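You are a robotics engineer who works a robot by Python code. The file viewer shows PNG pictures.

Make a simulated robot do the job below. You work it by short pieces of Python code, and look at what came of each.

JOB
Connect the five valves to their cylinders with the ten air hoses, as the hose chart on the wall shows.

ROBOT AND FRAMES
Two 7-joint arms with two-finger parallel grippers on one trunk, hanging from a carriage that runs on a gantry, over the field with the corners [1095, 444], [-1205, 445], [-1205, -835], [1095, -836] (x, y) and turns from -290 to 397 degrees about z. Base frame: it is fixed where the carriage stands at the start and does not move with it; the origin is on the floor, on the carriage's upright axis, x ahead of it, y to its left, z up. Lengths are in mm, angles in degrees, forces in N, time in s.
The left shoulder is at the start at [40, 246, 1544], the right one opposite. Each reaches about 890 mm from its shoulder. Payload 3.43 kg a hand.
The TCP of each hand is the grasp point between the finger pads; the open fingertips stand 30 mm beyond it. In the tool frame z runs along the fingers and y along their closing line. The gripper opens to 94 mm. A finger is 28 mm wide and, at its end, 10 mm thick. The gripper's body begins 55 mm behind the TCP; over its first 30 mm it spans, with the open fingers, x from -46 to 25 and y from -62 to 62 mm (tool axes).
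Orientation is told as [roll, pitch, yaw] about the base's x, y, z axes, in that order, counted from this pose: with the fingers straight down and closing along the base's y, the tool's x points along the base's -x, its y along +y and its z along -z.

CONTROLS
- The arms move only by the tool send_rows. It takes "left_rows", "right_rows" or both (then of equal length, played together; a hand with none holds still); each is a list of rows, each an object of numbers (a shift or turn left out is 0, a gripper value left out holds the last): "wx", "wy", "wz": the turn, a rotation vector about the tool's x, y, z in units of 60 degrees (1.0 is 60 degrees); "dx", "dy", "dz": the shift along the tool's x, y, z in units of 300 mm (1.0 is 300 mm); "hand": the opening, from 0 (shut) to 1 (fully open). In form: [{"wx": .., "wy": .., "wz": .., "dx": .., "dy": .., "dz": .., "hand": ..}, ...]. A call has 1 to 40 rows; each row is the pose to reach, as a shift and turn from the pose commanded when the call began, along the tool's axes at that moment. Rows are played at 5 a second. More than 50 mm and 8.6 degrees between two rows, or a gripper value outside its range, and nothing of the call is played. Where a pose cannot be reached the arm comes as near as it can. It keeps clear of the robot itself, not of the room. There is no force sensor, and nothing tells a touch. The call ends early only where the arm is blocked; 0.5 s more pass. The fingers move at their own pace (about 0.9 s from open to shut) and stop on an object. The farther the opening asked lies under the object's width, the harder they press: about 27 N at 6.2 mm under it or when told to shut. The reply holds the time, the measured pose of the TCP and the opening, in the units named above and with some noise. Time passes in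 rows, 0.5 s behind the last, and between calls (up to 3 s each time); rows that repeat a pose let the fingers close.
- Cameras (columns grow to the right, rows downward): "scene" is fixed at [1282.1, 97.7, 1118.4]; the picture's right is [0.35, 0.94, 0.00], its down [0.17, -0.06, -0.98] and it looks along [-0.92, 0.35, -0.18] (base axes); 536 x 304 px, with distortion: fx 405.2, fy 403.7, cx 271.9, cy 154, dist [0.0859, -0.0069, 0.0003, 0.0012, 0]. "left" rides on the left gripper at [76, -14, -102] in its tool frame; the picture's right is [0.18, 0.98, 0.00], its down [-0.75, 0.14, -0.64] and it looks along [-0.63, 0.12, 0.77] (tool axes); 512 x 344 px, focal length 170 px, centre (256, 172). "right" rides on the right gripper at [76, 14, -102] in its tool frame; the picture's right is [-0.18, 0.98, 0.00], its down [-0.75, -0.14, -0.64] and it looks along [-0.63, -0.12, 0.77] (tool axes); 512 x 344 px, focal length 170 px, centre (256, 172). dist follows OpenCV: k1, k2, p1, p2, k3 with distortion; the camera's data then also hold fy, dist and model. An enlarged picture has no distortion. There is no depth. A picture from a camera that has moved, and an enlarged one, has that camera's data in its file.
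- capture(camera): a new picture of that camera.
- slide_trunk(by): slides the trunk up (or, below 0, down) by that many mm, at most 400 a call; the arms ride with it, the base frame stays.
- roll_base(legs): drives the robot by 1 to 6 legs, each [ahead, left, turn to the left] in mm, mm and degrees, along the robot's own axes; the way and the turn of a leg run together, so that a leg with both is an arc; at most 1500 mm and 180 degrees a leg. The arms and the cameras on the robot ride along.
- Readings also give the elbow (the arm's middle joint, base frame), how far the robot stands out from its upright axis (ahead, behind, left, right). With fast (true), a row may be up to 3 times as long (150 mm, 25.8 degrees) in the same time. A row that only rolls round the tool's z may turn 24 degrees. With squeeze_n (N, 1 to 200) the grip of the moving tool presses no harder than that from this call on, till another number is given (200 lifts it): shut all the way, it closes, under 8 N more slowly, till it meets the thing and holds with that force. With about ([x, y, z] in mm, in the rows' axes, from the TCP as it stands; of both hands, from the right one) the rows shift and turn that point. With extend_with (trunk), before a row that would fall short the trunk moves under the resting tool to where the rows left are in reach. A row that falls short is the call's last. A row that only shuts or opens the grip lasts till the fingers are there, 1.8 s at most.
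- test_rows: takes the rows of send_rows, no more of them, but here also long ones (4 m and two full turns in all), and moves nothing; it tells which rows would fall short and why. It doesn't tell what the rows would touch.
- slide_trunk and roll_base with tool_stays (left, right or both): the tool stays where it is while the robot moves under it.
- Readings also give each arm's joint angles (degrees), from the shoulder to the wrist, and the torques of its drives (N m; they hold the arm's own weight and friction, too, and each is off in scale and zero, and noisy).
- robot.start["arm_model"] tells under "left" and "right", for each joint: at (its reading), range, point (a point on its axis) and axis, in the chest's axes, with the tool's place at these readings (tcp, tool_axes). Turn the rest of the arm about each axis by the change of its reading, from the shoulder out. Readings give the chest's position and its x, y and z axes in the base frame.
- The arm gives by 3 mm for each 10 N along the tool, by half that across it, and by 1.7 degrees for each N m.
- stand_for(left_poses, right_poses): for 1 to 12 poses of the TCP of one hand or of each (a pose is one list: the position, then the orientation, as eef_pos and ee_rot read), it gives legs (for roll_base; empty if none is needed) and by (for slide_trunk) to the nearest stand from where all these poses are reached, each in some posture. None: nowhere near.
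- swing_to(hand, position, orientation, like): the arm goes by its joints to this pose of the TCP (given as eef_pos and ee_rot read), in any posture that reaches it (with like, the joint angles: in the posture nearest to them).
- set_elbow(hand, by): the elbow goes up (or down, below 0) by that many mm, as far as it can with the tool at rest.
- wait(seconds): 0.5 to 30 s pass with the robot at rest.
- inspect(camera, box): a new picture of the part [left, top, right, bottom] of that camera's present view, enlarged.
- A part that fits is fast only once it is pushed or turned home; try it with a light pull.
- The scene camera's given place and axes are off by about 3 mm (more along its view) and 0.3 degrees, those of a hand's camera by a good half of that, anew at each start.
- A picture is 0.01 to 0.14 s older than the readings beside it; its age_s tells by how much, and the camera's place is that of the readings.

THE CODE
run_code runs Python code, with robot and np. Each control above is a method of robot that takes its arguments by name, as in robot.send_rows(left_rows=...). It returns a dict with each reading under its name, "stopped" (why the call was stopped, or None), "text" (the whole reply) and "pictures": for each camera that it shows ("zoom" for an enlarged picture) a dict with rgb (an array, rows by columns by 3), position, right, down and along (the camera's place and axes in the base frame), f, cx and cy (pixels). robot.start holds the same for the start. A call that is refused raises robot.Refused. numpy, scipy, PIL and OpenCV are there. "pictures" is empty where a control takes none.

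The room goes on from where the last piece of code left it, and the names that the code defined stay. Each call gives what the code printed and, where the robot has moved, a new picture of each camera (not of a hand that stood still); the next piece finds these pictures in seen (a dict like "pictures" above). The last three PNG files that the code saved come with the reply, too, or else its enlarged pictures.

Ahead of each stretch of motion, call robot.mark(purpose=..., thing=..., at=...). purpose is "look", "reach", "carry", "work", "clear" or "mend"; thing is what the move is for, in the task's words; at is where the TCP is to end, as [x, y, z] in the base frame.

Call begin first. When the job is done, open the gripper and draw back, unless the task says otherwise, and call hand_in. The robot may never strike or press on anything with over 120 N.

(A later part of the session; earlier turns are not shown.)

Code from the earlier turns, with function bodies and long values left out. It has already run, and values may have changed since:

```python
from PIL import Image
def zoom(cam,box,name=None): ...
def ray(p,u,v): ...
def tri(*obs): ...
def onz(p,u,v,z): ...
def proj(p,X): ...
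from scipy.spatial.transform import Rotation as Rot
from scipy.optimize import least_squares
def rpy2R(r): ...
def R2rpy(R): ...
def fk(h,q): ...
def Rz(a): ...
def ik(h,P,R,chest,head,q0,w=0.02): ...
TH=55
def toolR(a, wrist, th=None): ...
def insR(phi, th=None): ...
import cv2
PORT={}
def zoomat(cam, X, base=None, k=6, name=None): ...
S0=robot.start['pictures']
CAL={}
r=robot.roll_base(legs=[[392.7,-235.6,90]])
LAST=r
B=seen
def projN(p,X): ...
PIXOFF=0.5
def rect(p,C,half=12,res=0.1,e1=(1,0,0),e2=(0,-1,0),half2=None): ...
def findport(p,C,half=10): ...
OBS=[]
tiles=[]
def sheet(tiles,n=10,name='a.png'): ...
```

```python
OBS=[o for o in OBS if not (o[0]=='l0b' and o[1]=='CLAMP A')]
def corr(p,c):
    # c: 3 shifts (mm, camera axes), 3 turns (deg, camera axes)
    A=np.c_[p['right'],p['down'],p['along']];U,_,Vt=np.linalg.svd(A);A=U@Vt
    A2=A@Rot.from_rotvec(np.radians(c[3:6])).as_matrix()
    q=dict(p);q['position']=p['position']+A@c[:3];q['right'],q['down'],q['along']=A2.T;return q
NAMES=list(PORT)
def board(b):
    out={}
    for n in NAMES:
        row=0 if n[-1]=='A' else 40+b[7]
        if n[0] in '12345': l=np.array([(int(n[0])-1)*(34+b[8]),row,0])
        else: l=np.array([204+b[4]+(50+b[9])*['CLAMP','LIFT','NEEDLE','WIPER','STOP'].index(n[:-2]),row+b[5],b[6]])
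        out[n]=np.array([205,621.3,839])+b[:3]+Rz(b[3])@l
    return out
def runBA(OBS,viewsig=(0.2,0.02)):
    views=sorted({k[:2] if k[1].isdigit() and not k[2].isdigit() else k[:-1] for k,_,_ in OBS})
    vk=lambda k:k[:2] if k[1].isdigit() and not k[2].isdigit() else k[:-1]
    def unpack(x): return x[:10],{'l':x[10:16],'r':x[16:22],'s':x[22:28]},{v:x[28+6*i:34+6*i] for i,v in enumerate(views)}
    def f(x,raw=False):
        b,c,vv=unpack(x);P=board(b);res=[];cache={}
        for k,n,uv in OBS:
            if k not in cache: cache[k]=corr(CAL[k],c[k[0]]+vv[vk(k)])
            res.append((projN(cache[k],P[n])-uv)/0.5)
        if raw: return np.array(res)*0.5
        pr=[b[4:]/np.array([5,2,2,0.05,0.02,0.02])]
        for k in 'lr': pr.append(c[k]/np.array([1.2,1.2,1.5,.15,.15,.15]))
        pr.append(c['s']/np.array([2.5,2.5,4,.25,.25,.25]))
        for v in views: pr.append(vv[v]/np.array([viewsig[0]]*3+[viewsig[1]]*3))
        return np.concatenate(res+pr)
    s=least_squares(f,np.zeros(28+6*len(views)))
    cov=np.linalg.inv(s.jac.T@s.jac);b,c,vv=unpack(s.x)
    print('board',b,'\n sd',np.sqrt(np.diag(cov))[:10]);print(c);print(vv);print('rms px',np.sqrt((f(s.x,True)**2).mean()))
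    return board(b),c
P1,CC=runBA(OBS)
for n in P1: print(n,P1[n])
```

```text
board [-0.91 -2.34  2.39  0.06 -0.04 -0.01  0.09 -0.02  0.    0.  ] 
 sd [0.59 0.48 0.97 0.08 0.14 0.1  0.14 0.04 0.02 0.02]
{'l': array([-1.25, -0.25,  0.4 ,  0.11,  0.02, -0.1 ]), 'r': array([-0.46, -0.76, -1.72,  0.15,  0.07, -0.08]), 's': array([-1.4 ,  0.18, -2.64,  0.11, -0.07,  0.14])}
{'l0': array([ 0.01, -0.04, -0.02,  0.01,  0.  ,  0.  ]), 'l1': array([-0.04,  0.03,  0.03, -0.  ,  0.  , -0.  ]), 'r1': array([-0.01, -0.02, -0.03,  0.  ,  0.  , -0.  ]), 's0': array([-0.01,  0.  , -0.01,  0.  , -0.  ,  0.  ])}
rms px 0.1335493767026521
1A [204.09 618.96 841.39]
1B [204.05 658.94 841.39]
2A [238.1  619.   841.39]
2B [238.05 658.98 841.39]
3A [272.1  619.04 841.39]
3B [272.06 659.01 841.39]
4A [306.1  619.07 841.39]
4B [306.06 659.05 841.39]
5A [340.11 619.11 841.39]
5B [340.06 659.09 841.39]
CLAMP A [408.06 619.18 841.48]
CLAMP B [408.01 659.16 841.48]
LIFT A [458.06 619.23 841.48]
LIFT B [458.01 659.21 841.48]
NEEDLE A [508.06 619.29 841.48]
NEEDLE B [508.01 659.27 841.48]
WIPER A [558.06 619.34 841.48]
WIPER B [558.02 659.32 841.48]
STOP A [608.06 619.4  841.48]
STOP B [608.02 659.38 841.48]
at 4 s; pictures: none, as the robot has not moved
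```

```python
PORT=P1
def cc(p,cam): return corr(p,CC[cam[0]])
COL=['b','o']*5
PLG={}
for i,(x,y) in enumerate([(173.8,264.5),(129.1,298.2),(173.5,331.5),(130.4,360.3),(170.9,403.2),(124.7,435),(173.6,463.6),(129.5,497.5),(173.9,529.9),(129.4,562.8)]): PLG[i,'left']=np.array([x-1,y-2,786.5])
for i,(x,y) in enumerate([(679.3,266),(636,299.5),(679.8,331.5),(637,363),(676.8,402.3),(632.2,430.8),(680.3,463.6),(636.4,495.9),(680.3,528.6),(636,562)]): PLG[i,'right']=np.array([x+1,y-2,786.5])
def colmask(rgb,c):
    hsv=cv2.cvtColor(rgb,cv2.COLOR_RGB2HSV).astype(int);H,S,V=hsv[...,0],hsv[...,1],hsv[...,2]
    if c=='o': return ((H<24)|(H>176))&(S>105)&(V>45)
    return (H>100)&(H<122)&(S>120)&(V>45)
def findsleeve(p,C,c,res=0.2,half=30):
    im=rect(p,C,half,res,half2=20);m=colmask(im,c).astype(np.uint8)
    m=cv2.morphologyEx(m,cv2.MORPH_CLOSE,np.ones((5,5),np.uint8))
    # opening with a disc wider than the hose
    o,d=np.array(p['position']),np.array(C)-p['position'];d/=np.linalg.norm(d)
    k=int(8.5/res)|1
    K=cv2.getStructuringElement(cv2.MORPH_ELLIPSE,(k,k));m2=cv2.morphologyEx(m,cv2.MORPH_OPEN,K)
    n,lab,st,cen=cv2.connectedComponentsWithStats(m2)
    if n<2: return None,None,im,0
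    j=1+np.argmin(np.linalg.norm(cen[1:]-np.array([half/res,20/res]),axis=1))
    ys,xs=np.nonzero(lab==j);P=np.c_[xs*res-half,-(ys*res-20)]
    c0=P.mean(0);w,v=np.linalg.eigh(np.cov(P.T));ax=v[:,1]*np.sign(v[0,1])
    vis=im.copy();cs,_=cv2.findContours((lab==j).astype(np.uint8),cv2.RETR_EXTERNAL,cv2.CHAIN_APPROX_NONE);cv2.drawContours(vis,cs,-1,(0,255,0),1)
    return np.array(C)+np.r_[c0,0],np.degrees(np.arctan2(ax[1],ax[0])),vis,len(xs)*res*res
tiles=[];SO={}
for key,C in PLG.items():
    for cam in ('left','right','scene'):
        u,v=projN(B[cam],C);H,W=B[cam]['rgb'].shape[:2]
        if not(10<u<W-10 and 8<v<H-8): continue
        p=cc(zoomat(cam,C,B[cam]),cam)
        X,ang,vis,ar=findsleeve(p,C,COL[key[0]])
        if X is None: continue
        SO.setdefault(key,[]).append((p,*projN(p,X)));tiles.append(cv2.resize(vis,(150,100),interpolation=cv2.INTER_AREA))
        print(key,cam,X,round(ang,1),round(ar))
    if len(SO.get(key,[]))>1: print('   ->',*tri(*SO[key]))
sheet(tiles,8)
```

```text
(0, 'left') left [173.79 263.5  786.5 ] -0.1 301
(0, 'left') scene [176.89 263.39 786.5 ] -2.7 559
   -> [173.97 263.67 785.62] [0.16, 0.16]
(1, 'left') left [129.48 296.39 786.5 ] 0.1 314
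(1, 'left') scene [132.9  296.16 786.5 ] -4.1 627
   -> [129.57 296.61 785.53] [0.13, 0.13]
(2, 'left') left [173.68 329.22 786.5 ] 0.6 304
(2, 'left') scene [176.65 329.15 786.5 ] -4.4 579
   -> [173.87 329.56 785.64] [0.18, 0.18]
(3, 'left') left [130.36 357.91 786.5 ] 0.9 321
(3, 'left') scene [134.06 357.51 786.5 ] -5.9 675
   -> [130.45 358.26 785.44] [0.08, 0.08]
(4, 'left') left [170.41 400.59 786.5 ] 0.3 323
(4, 'left') scene [173.18 400.17 786.5 ] -6.9 619
   -> [170.54 400.88 785.71] [0.01, 0.01]
(5, 'left') left [124.72 432.39 786.5 ] 0.2 347
(5, 'left') scene [128.27 431.82 786.5 ] -8.4 718
   -> [124.78 432.83 785.5 ] [0.0, 0.0]
(6, 'left') left [175.91 458.5  786.5 ] 0.6 78
(6, 'left') scene [175.82 460.59 786.5 ] -8.5 633
   -> [176.17 459.64 786.23] [0.91, 0.91]
(7, 'left') left [129.1  493.76 786.5 ] 1.3 376
(7, 'left') scene [132.14 493.33 786.5 ] -9.8 737
   -> [129.17 494.32 785.62] [0.04, 0.04]
(8, 'left') left [172.3 523.7 786.5] 0.0 198
(8, 'left') scene [175.62 526.54 786.5 ] -10.6 684
   -> [172.92 526.37 784.97] [1.4, 1.4]
(9, 'left') left [129.05 559.45 786.5 ] 1.2 402
(9, 'left') scene [131.59 559.25 786.5 ] -12.0 779
   -> [129.13 560.15 785.73] [0.11, 0.11]
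(0, 'right') scene [676.36 264.28 786.5 ] -4.7 362
(1, 'right') scene [632.52 297.23 786.5 ] -5.0 410
(2, 'right') scene [676.81 330.15 786.5 ] -6.9 399
(3, 'right') scene [633.9  360.76 786.5 ] -6.8 446
(4, 'right') scene [674.13 400.26 786.5 ] -10.2 440
(5, 'right') scene [629.26 428.7  786.5 ] -11.0 505
(6, 'right') scene [677.71 461.39 786.5 ] -12.1 489
(7, 'right') left [634.24 494.44 786.5 ] 4.6 483
(7, 'right') right [634.82 495.65 786.5 ] -1.1 375
(7, 'right') scene [634.24 494.2  786.5 ] -12.9 567
   -> [634.49 494.83 786.41] [0.29, 0.89, 0.67]
(8, 'right') right [678.68 528.58 786.5 ] -0.4 374
(8, 'right') scene [677.91 527.21 786.5 ] -14.7 549
   -> [678.08 527.97 786.62] [0.75, 0.75]
(9, 'right') left [633.78 560.22 786.5 ] 6.6 525
(9, 'right') right [634.7  561.31 786.5 ] 0.2 373
(9, 'right') scene [634.39 559.92 786.5 ] -15.6 643
   -> [634.29 560.67 786.34] [0.27, 0.77, 0.55]
at 4 s; pictures: a.png
```

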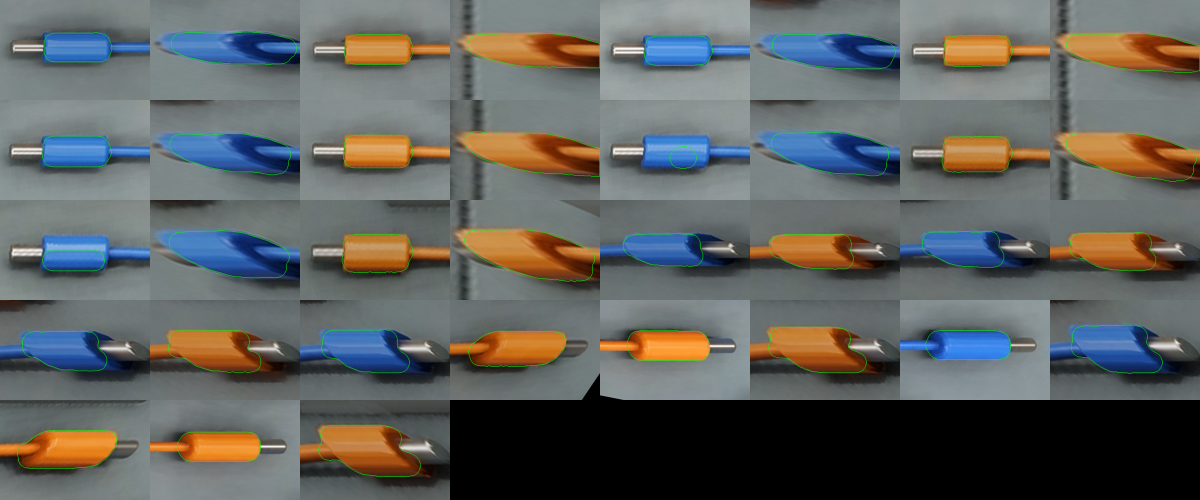

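```python
def meas(r,h): return np.array(r[h+'_eef_pos']),rpy2R(r[h+'_ee_rot'])
def camT(p):
    A=np.c_[p['right'],p['down'],p['along']];U,_,Vt=np.linalg.svd(A);return np.array(p['position']),U@Vt
MOUNT={'left':[],'right':[]}
def addmount(r,pics):
    for h in ('left','right'):
        if h in pics:
            P,R=meas(r,h);c,A=camT(pics[h]);MOUNT[h].append((R.T@(c-P),R.T@A))
addmount(robot.start,S0);addmount(LAST,B)
for h in MOUNT:
    for t,A in MOUNT[h]: print(h,t,A.T.ravel()*100)
P,R=meas(LAST,'right')
p=cc(zoomat('scene',P,B['scene']),'scene');im=p['rgb'].copy();im=np.clip((im/255.)**0.55*255,0,255).astype(np.uint8)
im=cv2.resize(im,None,fx=2,fy=2,interpolation=cv2.INTER_CUBIC)
for y in (-57,-47,47,57):
    pts=[projN(p,P+R@np.array([x,y,z]))*2 for x,z in [(-14,0),(-14,30),(14,30),(14,0)]]
    for q in pts: cv2.circle(im,tuple(np.round(q).astype(int)),2,(0,255,0),-1)
Image.fromarray(im).save('a.png')
p=cc(zoomat('right',P+R@np.array([0,47,20]),B['right'],k=4),'right');im=np.clip((p['rgb']/255.)**0.6*255,0,255).astype(np.uint8)
im=cv2.resize(im,None,fx=2,fy=2,interpolation=cv2.INTER_CUBIC)
for y in (47,57):
    pts=[projN(p,P+R@np.array([x,y,z]))*2 for x,z in [(-14,0),(-14,30),(14,30),(14,0)]]
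    for q in pts: cv2.circle(im,tuple(np.round(q).astype(int)),2,(0,255,0),-1)
Image.fromarray(im).save('b.png')
```

```text
left [  73.8  -13.1 -102.5] [ 18.46  98.28   0.01 -75.31  14.16 -64.25 -63.14  11.85  76.63]
left [  75.21  -14.52 -102.87] [ 18.5   98.27  -0.17 -75.35  14.08 -64.22 -63.08  12.01  76.66]
right [  76.    15.1 -101.6] [-18.46  98.28  -0.   -75.36 -14.15 -64.19 -63.09 -11.84  76.68]
right [  75.38   12.68 -103.33] [-18.4   98.29   0.13 -75.51 -14.05 -64.04 -62.93 -11.89  76.8 ]
at 4 s; pictures: a.png, b.png
```

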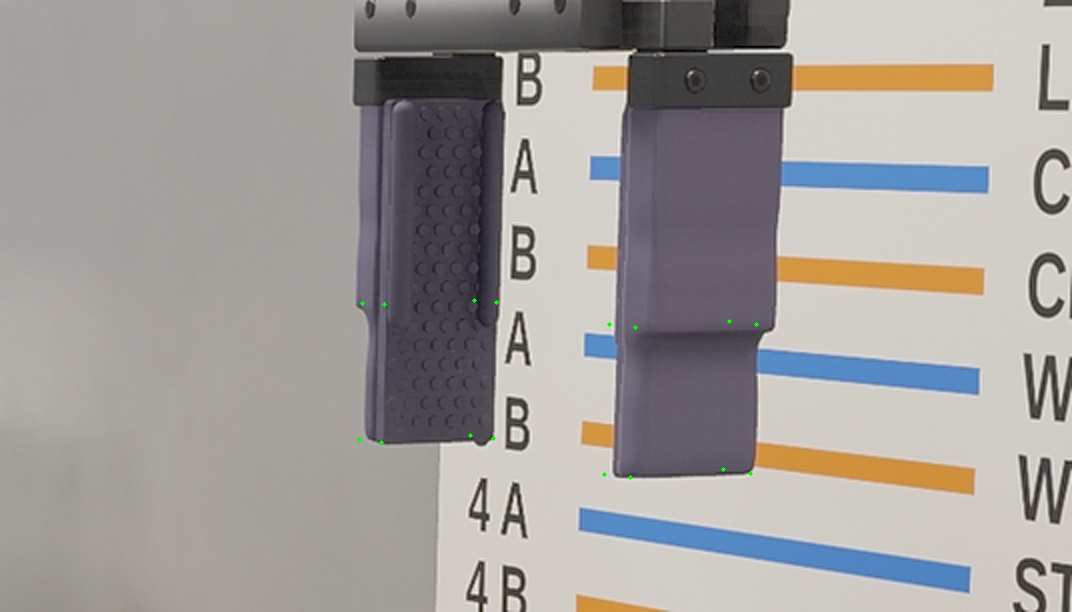

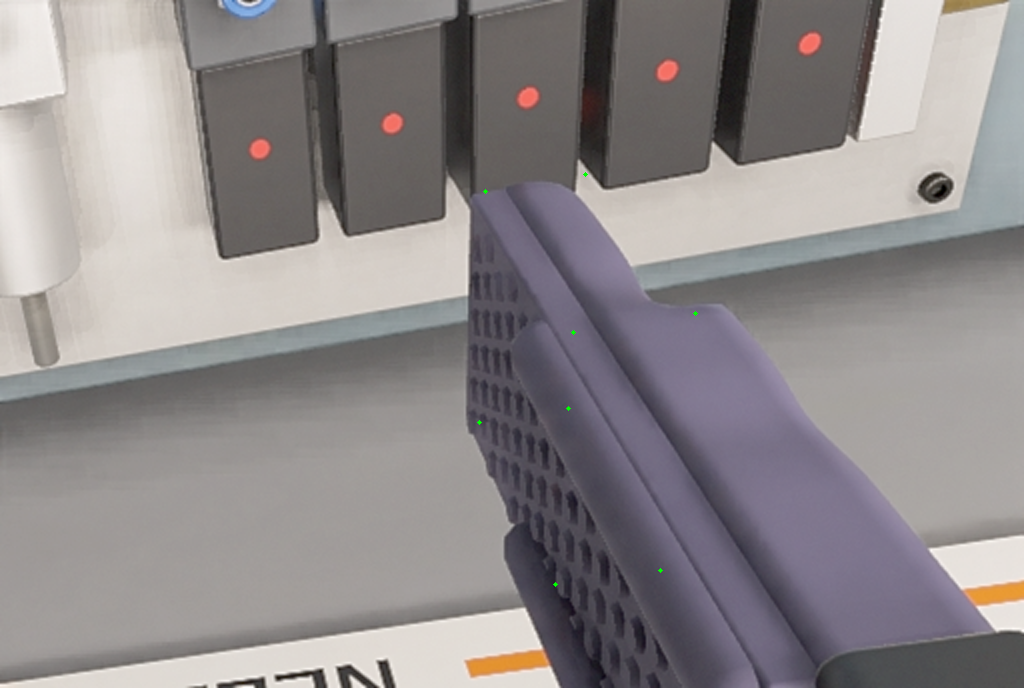

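```python
def topmap(p,z,x0=60,x1=740,y0=230,y1=820,res=0.6,grid=True):
    C=[(x0+x1)/2,(y0+y1)/2,z]
    im=rect(p,C,(x1-x0)/2,res,half2=(y1-y0)/2).copy()
    if grid:
        for x in range(int(np.ceil(x0/50))*50,int(x1)+1,50):
            cv2.line(im,(int((x-x0)/res),0),(int((x-x0)/res),8),(255,0,0),1);cv2.putText(im,str(x),(int((x-x0)/res)-12,20),0,0.4,(255,0,0))
        for y in range(int(np.ceil(y0/20))*20,int(y1)+1,20):
            cv2.line(im,(0,int((y1-y)/res)),(8,int((y1-y)/res)),(255,0,0),1);cv2.putText(im,str(y),(10,int((y1-y)/res)+4),0,0.4,(255,0,0))
    return im
p=cc(zoom('right',[90,0,410,180]),'right')
Image.fromarray(topmap(p,786,y0=480)).save('a.png')
p=cc(zoom('left',[0,0,270,200]),'left')
Image.fromarray(topmap(p,786,y1=620)).save('b.png')
```

```text
at 4 s; pictures: a.png, b.png
```

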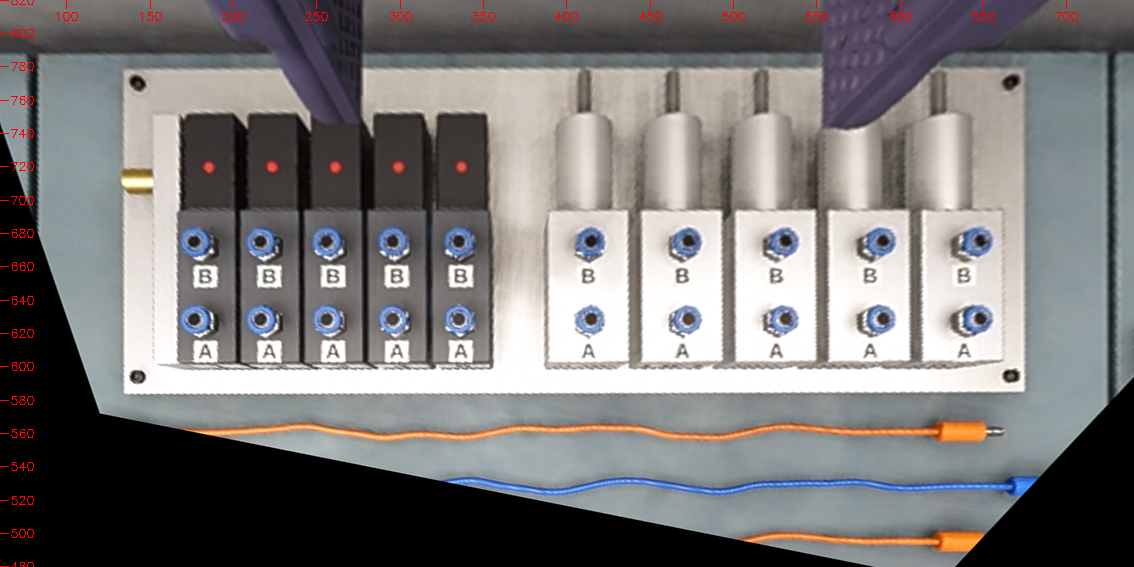

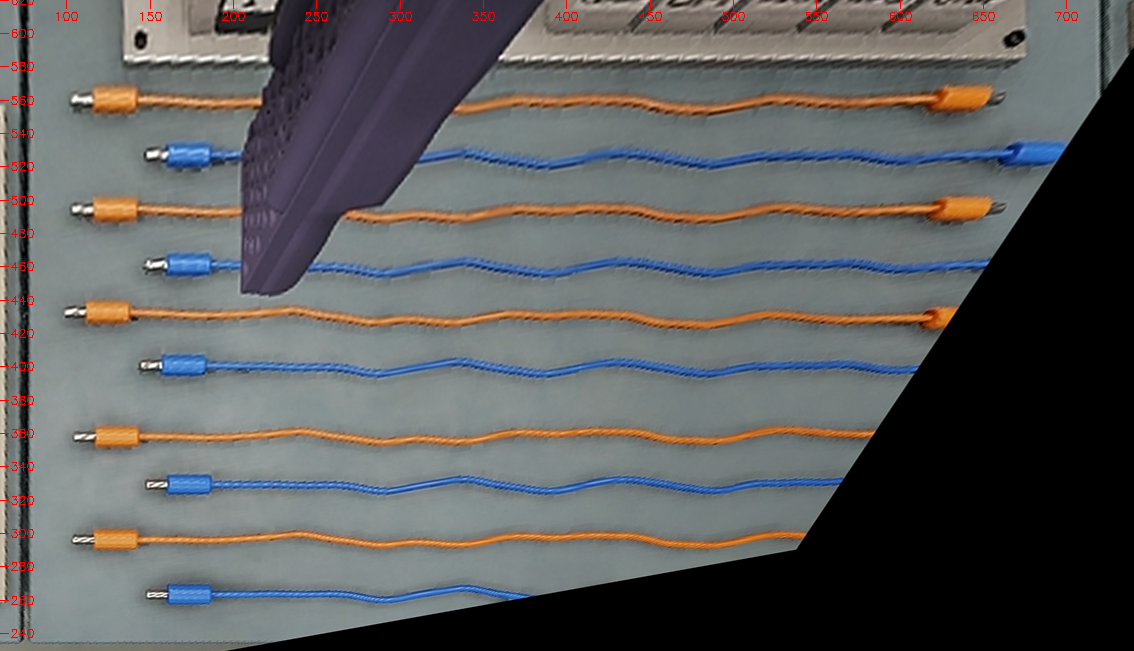

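```python
from scipy.spatial.transform import Slerp
HS=('left','right');SG={'left':-1,'right':1}
def _mount(h):
    s=SG[h];t=np.array([75.6,s*14.2,-102.2]);al=np.array([-0.6312,-s*0.1185,0.7666]);al/=np.linalg.norm(al)
    ri=np.array([-s*0.1846,0.9828,0]);ri-=al*(ri@al);ri/=np.linalg.norm(ri)
    return t,np.c_[ri,np.cross(al,ri),al]
MT={h:_mount(h) for h in HS}
def toolfromcam(p,h):
    c,A=camT(p);t,Am=MT[h];R=A@Am.T;return c-R@t,R
NOW={};BASE={}
def look(r=None):
    for cam in ('left','right','scene'):
        BASE[cam]=robot.capture(camera=cam)['pictures'][cam]
    for h in HS: NOW[h]=toolfromcam(BASE[h],h)
    if r is not None: addmount(r,BASE)
CMD={};HAND={'left':1.0,'right':1.0}
def resetcmd():
    for h in HS: CMD[h]=(NOW[h][0].copy(),NOW[h][1].copy())
def plan(wps,smooth=0.6):
    # wps: list of dicts {hand:(P,R,open_mm or None), 'v':mm/s,'w':deg/s}
    hands=[h for h in HS if any(h in w for w in wps)]
    K={h:[(CMD[h][0],CMD[h][1],HAND[h])] for h in hands};T=[0.]
    for w in wps:
        dur=w.get('t',0.05)
        for h in hands:
            p0,r0,g0=K[h][-1]
            if h in w:
                p1,r1,g=w[h];g1=g0 if g is None else g/94.
            else: p1,r1,g1=p0,r0,g0
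            K[h].append((np.array(p1,float),r1,g1))
            dur=max(dur,np.linalg.norm(p1-p0)/w.get('v',200),np.degrees(Rot.from_matrix(r1@r0.T).magnitude())/w.get('w',39))
        T.append(T[-1]+dur)
    n=int(np.ceil((T[-1]+smooth)/0.2-1e-6));T=np.array(T)*(n*0.2-smooth)/T[-1]
    u=np.linspace(0,smooth,21);wt=np.hanning(23)[1:-1];wt/=wt.sum()
    out={}
    for h in hands:
        Ps=np.array([k[0] for k in K[h]]);sl=Slerp(T,Rot.from_matrix([k[1] for k in K[h]]));G=[k[2] for k in K[h]];L=[]
        for i in range(1,n+1):
            ts=np.clip(i*0.2-u,0,T[-1])
            P=np.array([np.interp(ts,T,Ps[:,j])@wt for j in range(3)]);R=sl(ts).mean(weights=wt).as_matrix()
            L.append((P,R,float(np.clip(np.interp(ts,T,G)@wt,0,1))))
        out[h]=L
    return out
def torows(L,h):
    P0,R0_=CMD[h];rows=[]
    for P,R,g in L:
        d=R0_.T@(P-P0)/300;w=np.degrees(Rot.from_matrix(R0_.T@R).as_rotvec())/60
        rows.append(dict(dx=float(d[0]),dy=float(d[1]),dz=float(d[2]),wx=float(w[0]),wy=float(w[1]),wz=float(w[2]),hand=g))
    return rows
def test(pl):
    r=robot.test_rows(**{h+'_rows':torows(pl[h],h) for h in pl});print('test:',len(next(iter(pl.values()))),'rows',r['text']);return r
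def report(r):
    for h in HS:
        P,R=NOW[h];Pc,Rc=CMD[h]
        print(h,'pos',P,'off',P-Pc,'rot off',np.degrees(Rot.from_matrix(R@Rc.T).as_rotvec()),'w',r[h+'_width'],'q',np.round(r[h+'_joint angles']).astype(int).tolist())
    print('t',r['clock'],'stopped',r['stopped'],'chest z',r['chest position'][2])
def run(pl,quiet=False,**kw):
    global LAST
    r=robot.send_rows(**{h+'_rows':torows(pl[h],h) for h in pl},**kw);LAST=r
    for h in pl: CMD[h]=pl[h][-1][:2];HAND[h]=pl[h][-1][2]
    look(r)
    if not quiet: report(r)
    extra=[l for l in r['text'].split('\n') if l.split(':')[0] not in robot.start]
    if extra or r['stopped']: print('NOTE',extra,r['stopped'])
    return r
HEEL=np.array([-14,0,30.]);ZT=780.0
def grasp(h,C,yaw=0,dz=0.7,back=5.5):
    a=Rz(yaw)@np.array([SG[h],0,0.]);R=toolR(a,[0,0,1])
    heel=np.array([C[0],C[1],ZT+dz])-a*back
    return heel-R@HEEL,R
PLG[9,'left']=np.array([129.1,560.0,786]);PLG[9,'right']=np.array([635.0,561.0,786])
robot.mark(purpose='reach',thing='orange air hose nearest the valves',at=[float(x) for x in grasp('right',PLG[9,'right'])[0]])
r=robot.slide_trunk(by=-90);LAST=r;look(r);resetcmd();report(r)
UP=np.array([0,0,1.])
w1={h:(grasp(h,PLG[9,h])[0]+UP*70+np.array([0,-15,0]),grasp(h,PLG[9,h])[1],22) for h in HS}
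w2={h:(grasp(h,PLG[9,h])[0]+UP*25,grasp(h,PLG[9,h])[1],22) for h in HS};w2['v']=110
pl=plan([w1,w2]);test(pl)
```

```text
left pos [  85.87  331.04 1005.68] off [0. 0. 0.] rot off [0. 0. 0.] w 94.1 q [-33, -4, 11, 135, 15, -102, -26]
right pos [385.03 639.23 980.56] off [0. 0. 0.] rot off [0. 0. 0.] w 94.0 q [29, -14, -24, 61, -1, -93, 29]
t 5.9 stopped None chest z 1452.8
test: 18 rows left hand would fall short: row 2, 3, 4, 5, 6, 7, 8, 9, 10, 11, 12, 13, 14, 15, 16, 17, 18 (row 2: the arm would meet the robot's body; short by 7.0 mm and 3.0 degrees; another posture of the arm reaches the last pose; with extend_with the robot looks for a place from which the rows are in reach)
at 6 s; pictures: scene, right, left
```

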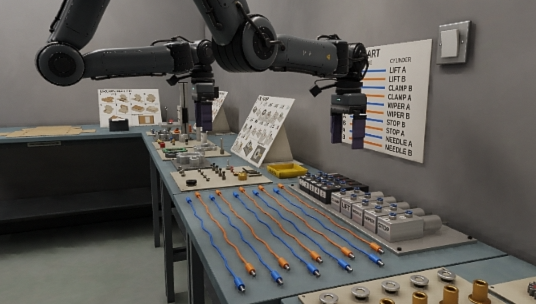

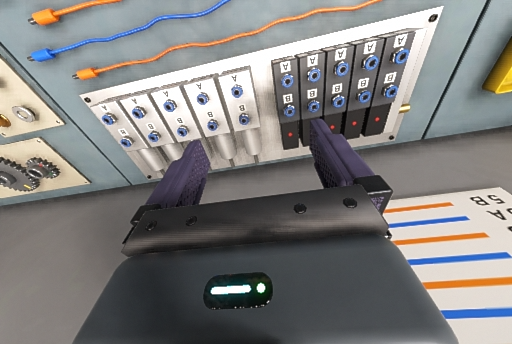

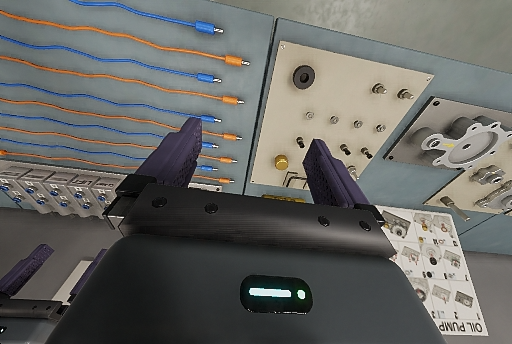

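```python
def addcal(tag,cam,names,minsc=0.7,show=False):
    tiles=[]
    for j,n in enumerate(names):
        u,v=projN(BASE[cam],PORT[n])
        if not(5<u<507 and 5<v<339): continue
        k=f'{cam[0]}{tag}'+'abcdefghijklmnopqrstuvwxyz'[j];p=zoomat(cam,PORT[n],BASE[cam]);pc=cc(p,cam)
        X,mx,vis=findport(pc,PORT[n],half=8)
        if mx>minsc: CAL[k]=p;OBS.append((k,n,projN(pc,X)))
        if show: print(cam,n,X-PORT[n],round(mx,2))
        tiles.append(cv2.resize(vis,(80,80)))
    return tiles
addcal(2,'right',['1A','1B','3A','5B','CLAMP A','NEEDLE B','STOP A','STOP B'],show=True)
addcal(2,'left',['1A','WIPER A','STOP A','STOP B'],show=True)
def mid(A,Bp,f,fr=None):
    fr=f if fr is None else fr
    return A[0]*(1-f)+Bp[0]*f,Slerp([0,1],Rot.from_matrix([A[1],Bp[1]]))(fr).as_matrix()
for f,fr in [(0.4,0.1),(0.5,0.15),(0.4,0.0),(0.6,0.2)]:
    w0={'left':(*mid(CMD['left'],w1['left'],f,fr),70),'right':(*mid(CMD['right'],w1['right'],0.25),70)}
    pl=plan([w0,w1,w2]);test(pl)
```

```text
right 1A [-0.2  0.4  0. ] 0.81
right 1B [-0.1  0.4  0. ] 0.82
right 3A [-0.2  0.3  0. ] 0.78
right 5B [-0.2  0.2  0. ] 0.79
right CLAMP A [-0.3  0.   0. ] 0.8
right NEEDLE B [-0.2 -0.1  0. ] 0.84
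right STOP A [-0.2 -0.2  0. ] 0.85
right STOP B [-0.2 -0.2  0. ] 0.86
left 1A [ 0.4 -3.   0. ] 0.24
left WIPER A [1.3 2.3 0. ] 0.9
left STOP B [1.4 2.3 0. ] 0.9
test: 20 rows left hand would fall short: row 3, 4, 5, 6, 7, 8, 9, 10, 11, 12, 13, 14, 15, 16, 17, 18, 19, 20 (row 3: the arm would meet the robot's body; short by 24.0 mm and 2.0 degrees; another posture of the arm reaches the last pose; with extend_with the robot looks for a place from which the rows are in reach)
test: 19 rows left hand would fall short: row 2, 3, 4, 5, 6, 7, 8, 9, 10, 11, 12, 13, 14, 15, 16, 17, 18, 19 (row 2: the arm would meet the robot's body; short by 6.0 mm and 1.0 degrees; another posture of the arm reaches the last pose; with extend_with the robot looks for a place from which the rows are in reach)
test: 21 rows every row is in reach
test: 19 rows left hand would fall short: row 2, 3, 4, 5, 6, 7, 8, 9, 10, 11, 12, 13, 14, 15, 16, 17, 18, 19 (row 2: the arm would meet the robot's body; short by 9.0 mm and 1.0 degrees; another posture of the arm reaches the last pose; with extend_with the robot looks for a place from which the rows are in reach)
at 6 s; pictures: scene, 089_zoom.png, 090_zoom.png, 091_zoom.png
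```

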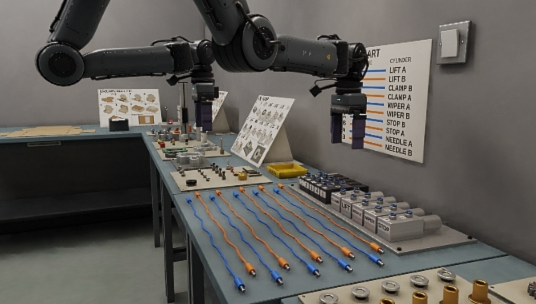

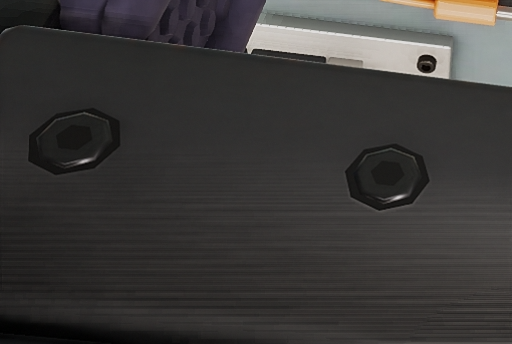

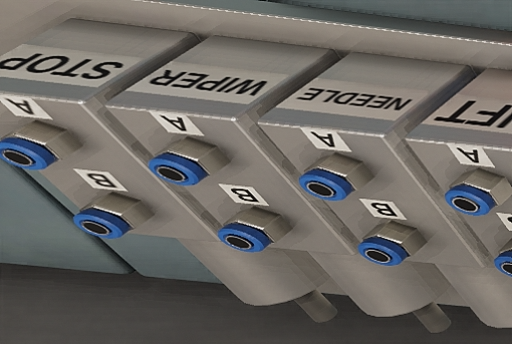

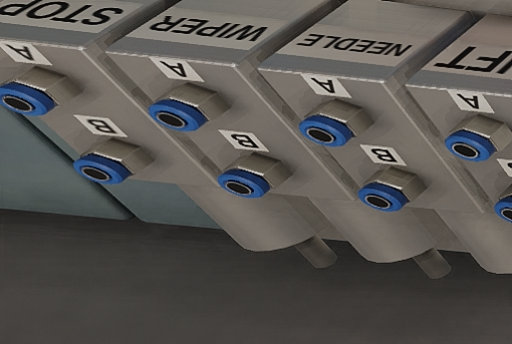

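```python
np.set_printoptions(precision=2,suppress=True,linewidth=160)
for h in HS:
    print(h,B[h]['position'],B[h]['along']*1000,B[h]['right']*1000)
    print(h,BASE[h]['position'],BASE[h]['along']*1000,BASE[h]['right']*1000)
    print(LAST[h+'_eef_pos'],LAST[h+'_ee_rot'])
for k in CAL:
    if k[1]=='2': print(k,CAL[k]['position'],CAL[k]['along']*1000)
P2,CC2=runBA(OBS,(0.6,0.08))
```

```text
left [  99.1  254.1 1197.3] [-112.4  631.  -767.7] [-984.9 -173.     2. ]
left [  99.3  255.2 1107.8] [-111.9  633.1 -765.9] [-985.  -172.1    1.6]
[85.1, 330.3, 1005.2] [0.0, 0.1, 89.3]
right [ 369.7  563.5 1172.1] [ 126.5  629.1 -766.9] [-980.6  196.1   -1. ]
right [ 369.7  563.9 1082.8] [ 127.8  629.  -766.9] [-980.3  197.6   -1.3]
[383.9, 638.7, 980.5] [0.0, -0.1, 89.3]
r2a [ 369.7  563.9 1082.8] [ 127.8  629.  -766.9]
r2b [ 369.7  563.9 1082.8] [ 127.8  629.  -766.9]
r2c [ 369.7  563.9 1082.8] [ 127.8  629.  -766.9]
r2d [ 369.7  563.9 1082.8] [ 127.8  629.  -766.9]
r2e [ 369.7  563.9 1082.8] [ 127.8  629.  -766.9]
r2f [ 369.7  563.9 1082.8] [ 127.8  629.  -766.9]
r2g [ 369.7  563.9 1082.8] [ 127.8  629.  -766.9]
r2h [ 369.7  563.9 1082.8] [ 127.8  629.  -766.9]
l2b [  99.3  255.2 1107.8] [-111.9  633.1 -765.9]
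l2d [  99.3  255.2 1107.8] [-111.9  633.1 -765.9]
board [-1.28 -1.57  2.47  0.04 -0.04 -0.04  0.08 -0.02  0.    0.  ] 
 sd [0.75 0.73 1.   0.09 0.13 0.09 0.13 0.03 0.02 0.02]
{'l': array([-0.75, -0.4 ,  0.45,  0.08,  0.03, -0.05]), 'r': array([-0.2 , -0.37, -1.41,  0.11,  0.09, -0.07]), 's': array([-1.49,  0.01, -1.98,  0.1 , -0.03,  0.13])}
{'l0': array([ 0.1 , -0.2 , -0.14,  0.05,  0.01,  0.  ]), 'l1': array([-0.29,  0.28,  0.22, -0.04, -0.  , -0.04]), 'l2': array([-0.  , -0.17, -0.  ,  0.02,  0.  ,  0.02]), 'r1': array([ 0.13, -0.05, -0.09,  0.02, -0.02,  0.02]), 'r2': array([-0.18, -0.05, -0.13,  0.01,  0.04, -0.04]), 's0': array([-0.09,  0.  , -0.04,  0.01, -0.  ,  0.01])}
rms px 0.13234252308005356
at 6 s; pictures: none, as the robot has not moved
```

```python
PORT,CC=P2,CC2
def look(r=None):
    for cam in ('left','right','scene'):
        BASE[cam]=robot.capture(camera=cam)['pictures'][cam]
    for h in HS:
        P,R=toolfromcam(BASE[h],h)
        if r is not None: P,R=mid((P,R),meas(r,h),0.55)
        NOW[h]=(P,R)
    if r is not None: addmount(r,BASE)
look(LAST)
for h in HS: CMD[h]=(NOW[h][0].copy(),rpy2R([0,0,89.31]))
PLG[9,'left']=np.array([128.9,560.7,786]);PLG[9,'right']=np.array([634.7,561.5,786])
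w1={h:(grasp(h,PLG[9,h])[0]+UP*70+np.array([0,-15,0]),grasp(h,PLG[9,h])[1],22) for h in HS}
w2={h:(grasp(h,PLG[9,h])[0]+UP*22,grasp(h,PLG[9,h])[1],22) for h in HS};w2['v']=110
w0={'left':(*mid(CMD['left'],w1['left'],0.4,0.0),70),'right':(*mid(CMD['right'],w1['right'],0.25),70)}
pl=plan([w0,w1,w2]);r=test(pl)
if 'every row' in r['text']: run(pl)
```

```text
test: 21 rows every row is in reach
left pos [139.58 560.83 835.2 ] off [-0.56  0.13 -0.11] rot off [0.   0.03 0.27] w 22.8 q [22, 17, -47, 62, -7, -89, -45]
right pos [623.9  562.13 834.85] off [ 0.43  0.63 -0.45] rot off [-0.01 -0.    0.15] w 22.0 q [35, 9, -56, 45, -56, -81, 4]
t 12.8 stopped None chest z 1452.7
NOTE ["left joints allow a turn about the tool's z of: [230.0, -270.0]", "right joints allow a turn about the tool's z of: [300.0, -230.0]"] None
at 13 s; pictures: scene, right, left
```

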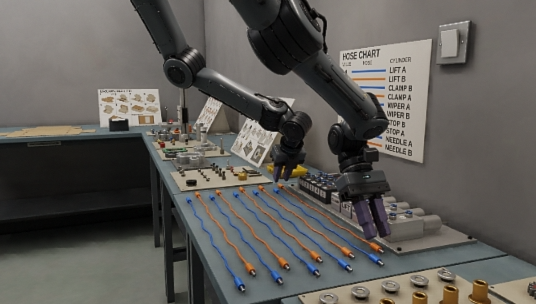

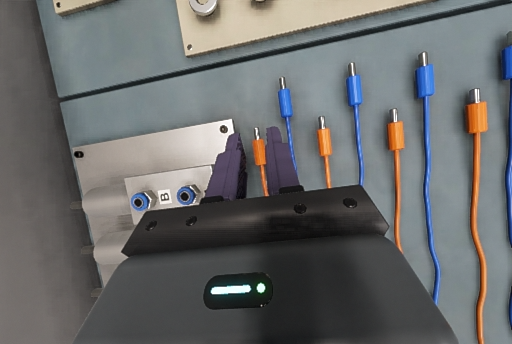

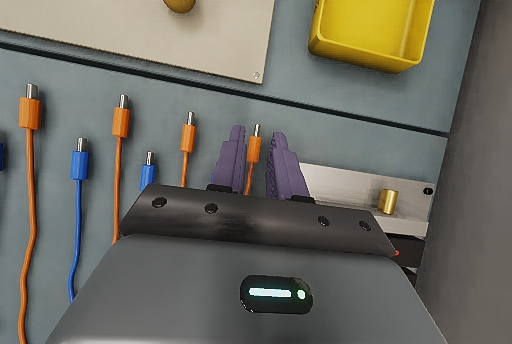

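```python
def colmask(rgb,c):
    hsv=cv2.cvtColor(rgb,cv2.COLOR_RGB2HSV).astype(int);H,S,V=hsv[...,0],hsv[...,1],hsv[...,2]
    if c=='o': return ((H<24)|(H>176))&(S>85)&(V>45)
    return (H>100)&(H<118)&(S>90)&(V>45)
def seeplug(i,h,tiles=None,k=5):
    C=PLG[i,h];p=cc(zoomat(h,C,BASE[h],k=k),h)
    X,ang,vis,ar=findsleeve(p,C,COL[i])
    if tiles is not None: tiles.append(vis)
    return X,ang,ar,p
tiles=[]
for h in HS:
    for i in (9,8,7,6,5,4,3):
        X,ang,ar,p=seeplug(i,h,tiles);print(h,i,X,ang,round(ar), X-PLG[i,h] if X is not None else '')
sheet(tiles,4,'a.png')
zoomat('left',PLG[9,'left'],BASE['left'],k=4,name='b.png');zoomat('scene',PLG[9,'right']+UP*20,BASE['scene'],name='c.png')
print(addcal(3,'right',['STOP A','STOP B'],show=True) and '')
```

```text
left 9 [126.81 561.8  786.  ] -0.3640157834852477 322 [-2.09  1.1   0.  ]
left 8 None None 0 
left 7 [126.79 495.6  786.5 ] 0.0 320 [-1.71  0.1   0.  ]
left 6 [167.71 462.44 786.5 ] -6.81478125973905 237 [-4.89  0.84  0.  ]
left 5 [122.25 433.87 786.5 ] 0.11397284183144195 371 [-1.45  0.87  0.  ]
left 4 [168.44 401.92 786.5 ] -1.7252910098182468 399 [-1.46  0.72  0.  ]
left 3 [128.01 358.98 786.5 ] 0.6441660704460591 450 [-1.39  0.68  0.  ]
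right 9 [634.94 562.71 786.  ] -1.317476059245145 303 [0.24 1.21 0.  ]
right 8 [678.69 529.9  786.5 ] -0.30821108220245885 328 [-2.61  3.3   0.  ]
right 7 [634.8  497.08 786.5 ] 0.052833947622374436 314 [-2.6   3.18  0.  ]
right 6 [678.63 464.44 786.5 ] -0.8587596690543611 362 [-2.67  2.84  0.  ]
right 5 [630.22 431.91 786.5 ] -0.0986580281947157 371 [-2.98  3.11  0.  ]
right 4 [675.47 403.5  786.5 ] -2.152538557499002 414 [-2.33  3.2   0.  ]
right 3 [635.79 363.79 786.5 ] -0.39654991845910087 440 [-2.21  2.79  0.  ]
right STOP A [0.3 0.4 0. ] 0.8
right STOP B [0.4 0.2 0. ] 0.82
at 13 s; pictures: a.png, b.png, c.png
```

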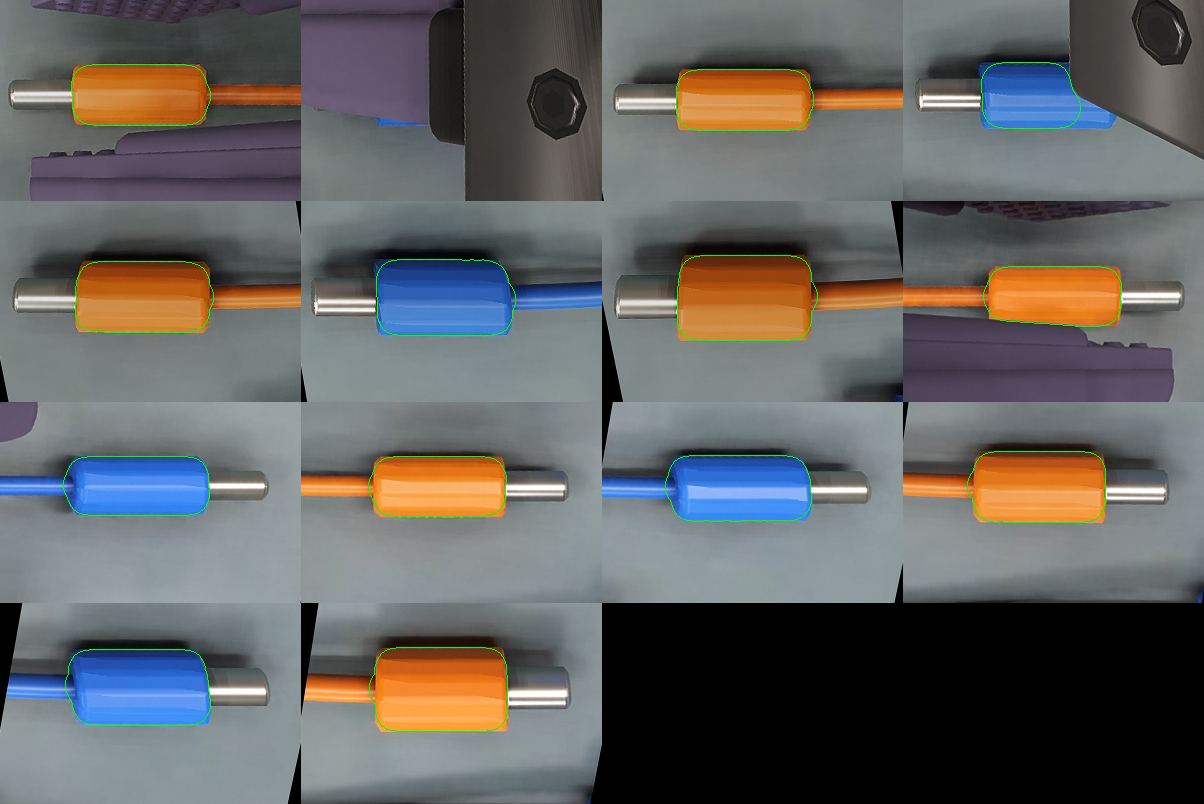

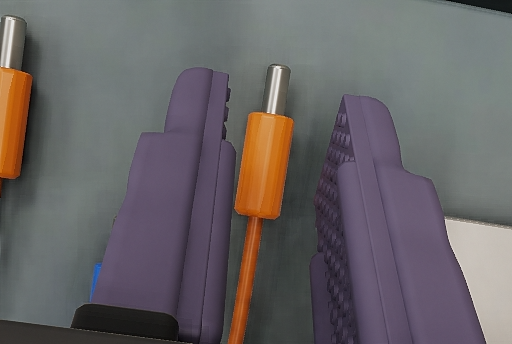

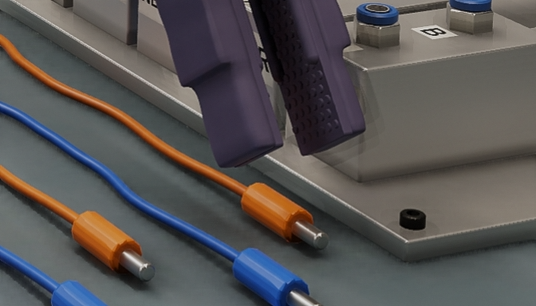

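```python
PLG[9,'left']=np.array([127.5,561.3,786]);PLG[9,'right']=np.array([634.9,562.0,786])
OFF={h:np.zeros(3) for h in HS}
w={h:(grasp(h,PLG[9,h])[0]-(NOW[h][0]-CMD[h][0])*0.6,grasp(h,PLG[9,h])[1],22) for h in HS};w['v']=50
pl=plan([w],smooth=0.4)
for h in HS: pl[h].append(pl[h][-1]);pl[h].append((pl[h][-1][0],pl[h][-1][1],0.0))
run(pl)
for h in HS: print(h,'heel',NOW[h][0]+NOW[h][1]@HEEL, LAST[h+'_joint torques'])
G={h:zoomat(h,PLG[9,h],BASE[h],name=f'g_{h}.png') for h in HS}
zoomat('scene',PLG[9,'right']+UP*10,BASE['scene'],name='c.png');
```

```text
left pos [139.45 561.65 813.16] off [ 0.38  0.42 -0.21] rot off [-0.01  0.09  0.36] w 10.5 q [23, 15, -49, 56, -6, -85, -44]
right pos [624.81 561.43 811.03] off [ 1.41 -0.19 -2.55] rot off [-0.   -0.01  0.18] w 10.5 q [36, 7, -61, 39, -49, -76, 1]
t 14.8 stopped None chest z 1452.7
NOTE ["left joints allow a turn about the tool's z of: [230.0, -270.0]", "right joints allow a turn about the tool's z of: [290.0, -220.0]"] None
left heel [133.66 561.6  780.57] [14.33, 0.67, 3.45, 5.94, 0.46, -0.53, 0.02]
right heel [630.56 561.44 778.42] [17.52, -1.83, 3.74, 4.29, -0.06, -0.72, 0.04]
at 15 s; pictures: scene, right, left, g_left.png, g_right.png, c.png
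```

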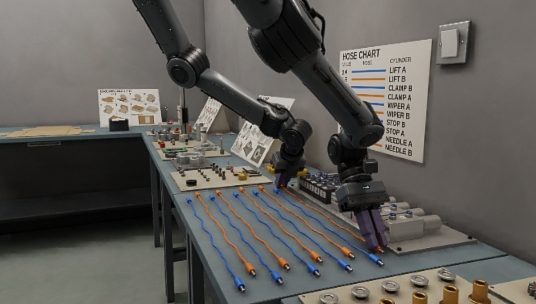

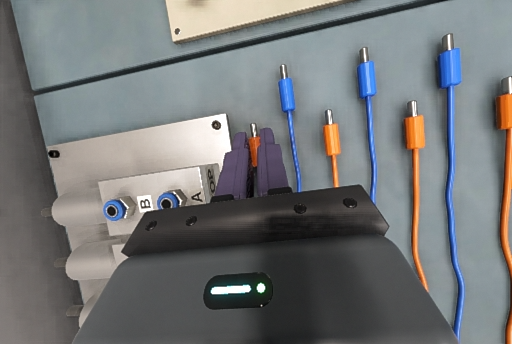

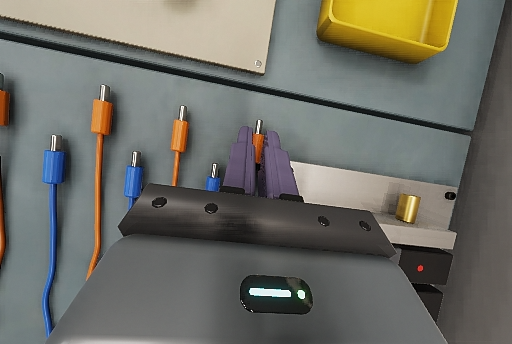

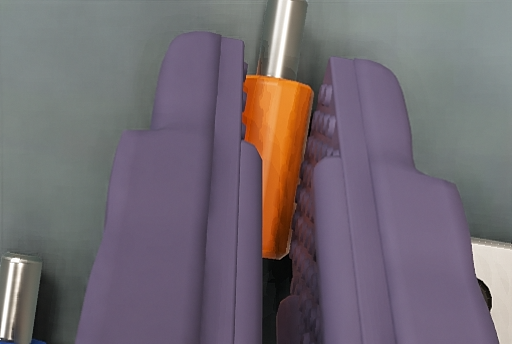

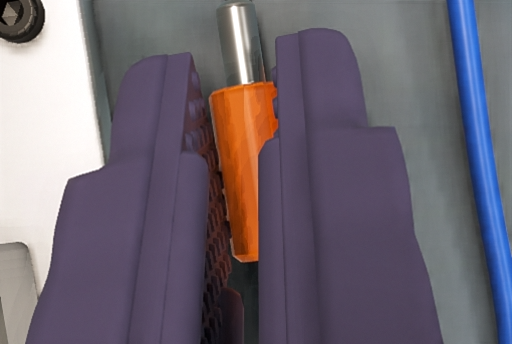

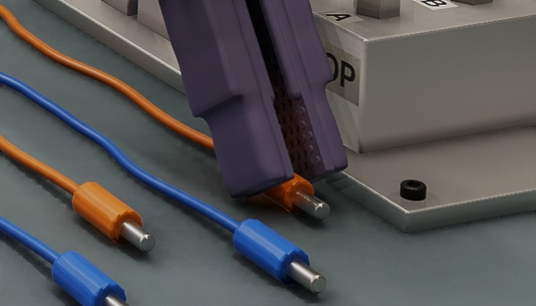

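```python
for h in HS: print(h,'cam-only',toolfromcam(BASE[h],h)[0],'reading',LAST[h+'_eef_pos'],'cmd',CMD[h][0])
th=np.radians(TH);AX=np.array([np.sin(th),0,np.cos(th)]);WR=np.array([np.cos(th),0,-np.sin(th)])
TIP0=HEEL+WR*5.3+AX*(5.5+13+12)   # nominal tip end in the tool frame
TIP={h:TIP0.copy() for h in HS}
G0={h:zoomat(h,NOW[h][0]+NOW[h][1]@(TIP0-AX*15),BASE[h]) for h in HS}
GPOSE={h:(NOW[h][0].copy(),NOW[h][1].copy()) for h in HS};GB={h:BASE[h] for h in HS}
def attip(h,X,R): return np.array(X,float)-R@TIP[h],R
def tipof(h,pose=None):
    P,R=(pose or CMD[h])[:2];return P+R@TIP[h]
PHI=25
lift={h:(CMD[h][0]+np.array([-SG[h]*4,0,35]),CMD[h][1],None) for h in HS};lift['v']=100
end={h:(*attip(h,[380+SG[h]*130,590,960],insR(SG[h]*PHI)),None) for h in HS}
m={h:(*mid(lift[h],end[h],0.42,0.55),None) for h in HS}
pl=plan([lift,m,end]);r=test(pl)
for i in range(0,len(pl['left']),2):
    print(i,[ (pl[h][i][0]+pl[h][i][1]@(TIP0-AX*38)).round(0) for h in HS],[ (pl[h][i][0]+pl[h][i][1]@np.array([0,0,-190])).round(0) for h in HS])
```

```text
left cam-only [139.15 561.46 813.61] reading [139.7, 561.8, 812.8] cmd [139.07 561.22 813.37]
right cam-only [625.08 561.46 810.82] reading [624.6, 561.4, 811.2] cmd [623.4  561.62 813.58]
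test: 19 rows every row is in reach
0 [array([141., 561., 787.]), array([621., 562., 788.])] [array([248., 561., 970.]), array([514., 562., 971.])]
2 [array([145., 561., 814.]), array([618., 562., 814.])] [array([250., 561., 998.]), array([513., 561., 998.])]
4 [array([158., 565., 835.]), array([605., 565., 835.])] [array([ 234.,  555., 1033.]), array([ 528.,  555., 1033.])]
6 [array([172., 569., 853.]), array([590., 570., 854.])] [array([ 212.,  541., 1060.]), array([ 550.,  541., 1060.])]
8 [array([186., 574., 873.]), array([576., 574., 873.])] [array([ 190.,  523., 1079.]), array([ 572.,  523., 1079.])]
10 [array([199., 579., 894.]), array([563., 579., 895.])] [array([ 171.,  501., 1090.]), array([ 590.,  501., 1090.])]
12 [array([215., 583., 925.]), array([546., 583., 925.])] [array([ 163.,  477., 1101.]), array([ 598.,  477., 1101.])]
14 [array([232., 587., 957.]), array([529., 587., 957.])] [array([ 162.,  453., 1106.]), array([ 598.,  453., 1106.])]
16 [array([246., 589., 989.]), array([514., 589., 989.])] [array([ 169.,  430., 1106.]), array([ 591.,  430., 1106.])]
18 [array([250., 590., 998.]), array([510., 590., 998.])] [array([ 173.,  424., 1105.]), array([ 587.,  424., 1105.])]
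at 15 s; pictures: scene, 132_zoom.png, 133_zoom.png
```

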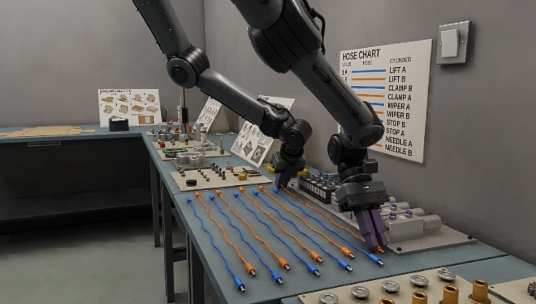

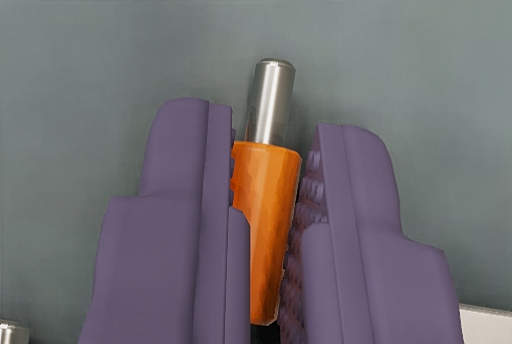

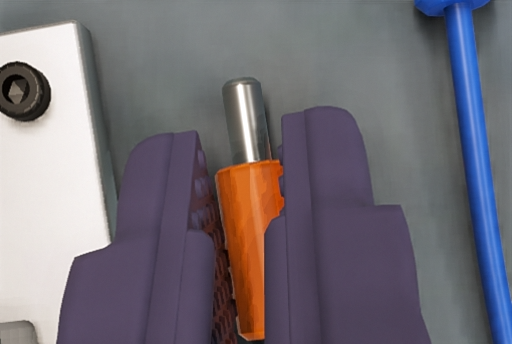

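```python
addcal(4,'right',['STOP A','STOP B'],show=True)
LM={}
for h in HS:
    for i in (7,5,4,3):
        X,ang,ar,p=seeplug(i,h);print(h,i,X,round(ar))
robot.mark(purpose='carry',thing='orange air hose to valve 1B and cylinder LIFT B',at=[float(x) for x in end['right'][0]])
run(pl)
G1={h:zoomat(h,NOW[h][0]+NOW[h][1]@(TIP0-AX*15),BASE[h],name=f'g_{h}.png') for h in HS}
zoom('scene',[250,100,450,250],'c.png');
```

```text
right STOP A [ 1.3 -2.1  0. ] 0.75
right STOP B [ 1.2 -3.   0. ] 0.84
left 7 [126.76 495.17 786.5 ] 321
left 5 [122.31 433.68 786.5 ] 384
left 4 [168.3  401.85 786.5 ] 414
left 3 None 0
right 7 [635.51 496.7  786.5 ] 309
right 5 [631.02 432.42 786.5 ] 371
right 4 [675.72 404.47 786.5 ] 420
right 3 [636.91 368.91 786.5 ] 257
left pos [237.83 565.79 995.05] off [-0.63  0.54 -1.19] rot off [ 0.08 -0.17  0.  ] w 10.5 q [-17, 5, 0, 110, -27, -35, 7]
right pos [522.64 564.93 995.47] off [ 1.1  -0.33 -0.77] rot off [-0.1   0.04  0.01] w 0.3 q [-5, 29, -34, 109, -2, -35, 26]
t 19.8 stopped None chest z 1453.9
NOTE ["left joints allow a turn about the tool's z of: [220.0, -50.0]", "right joints allow a turn about the tool's z of: [140.0, -260.0]"] None
at 21 s; pictures: scene, right, left, g_left.png, g_right.png, c.png
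```

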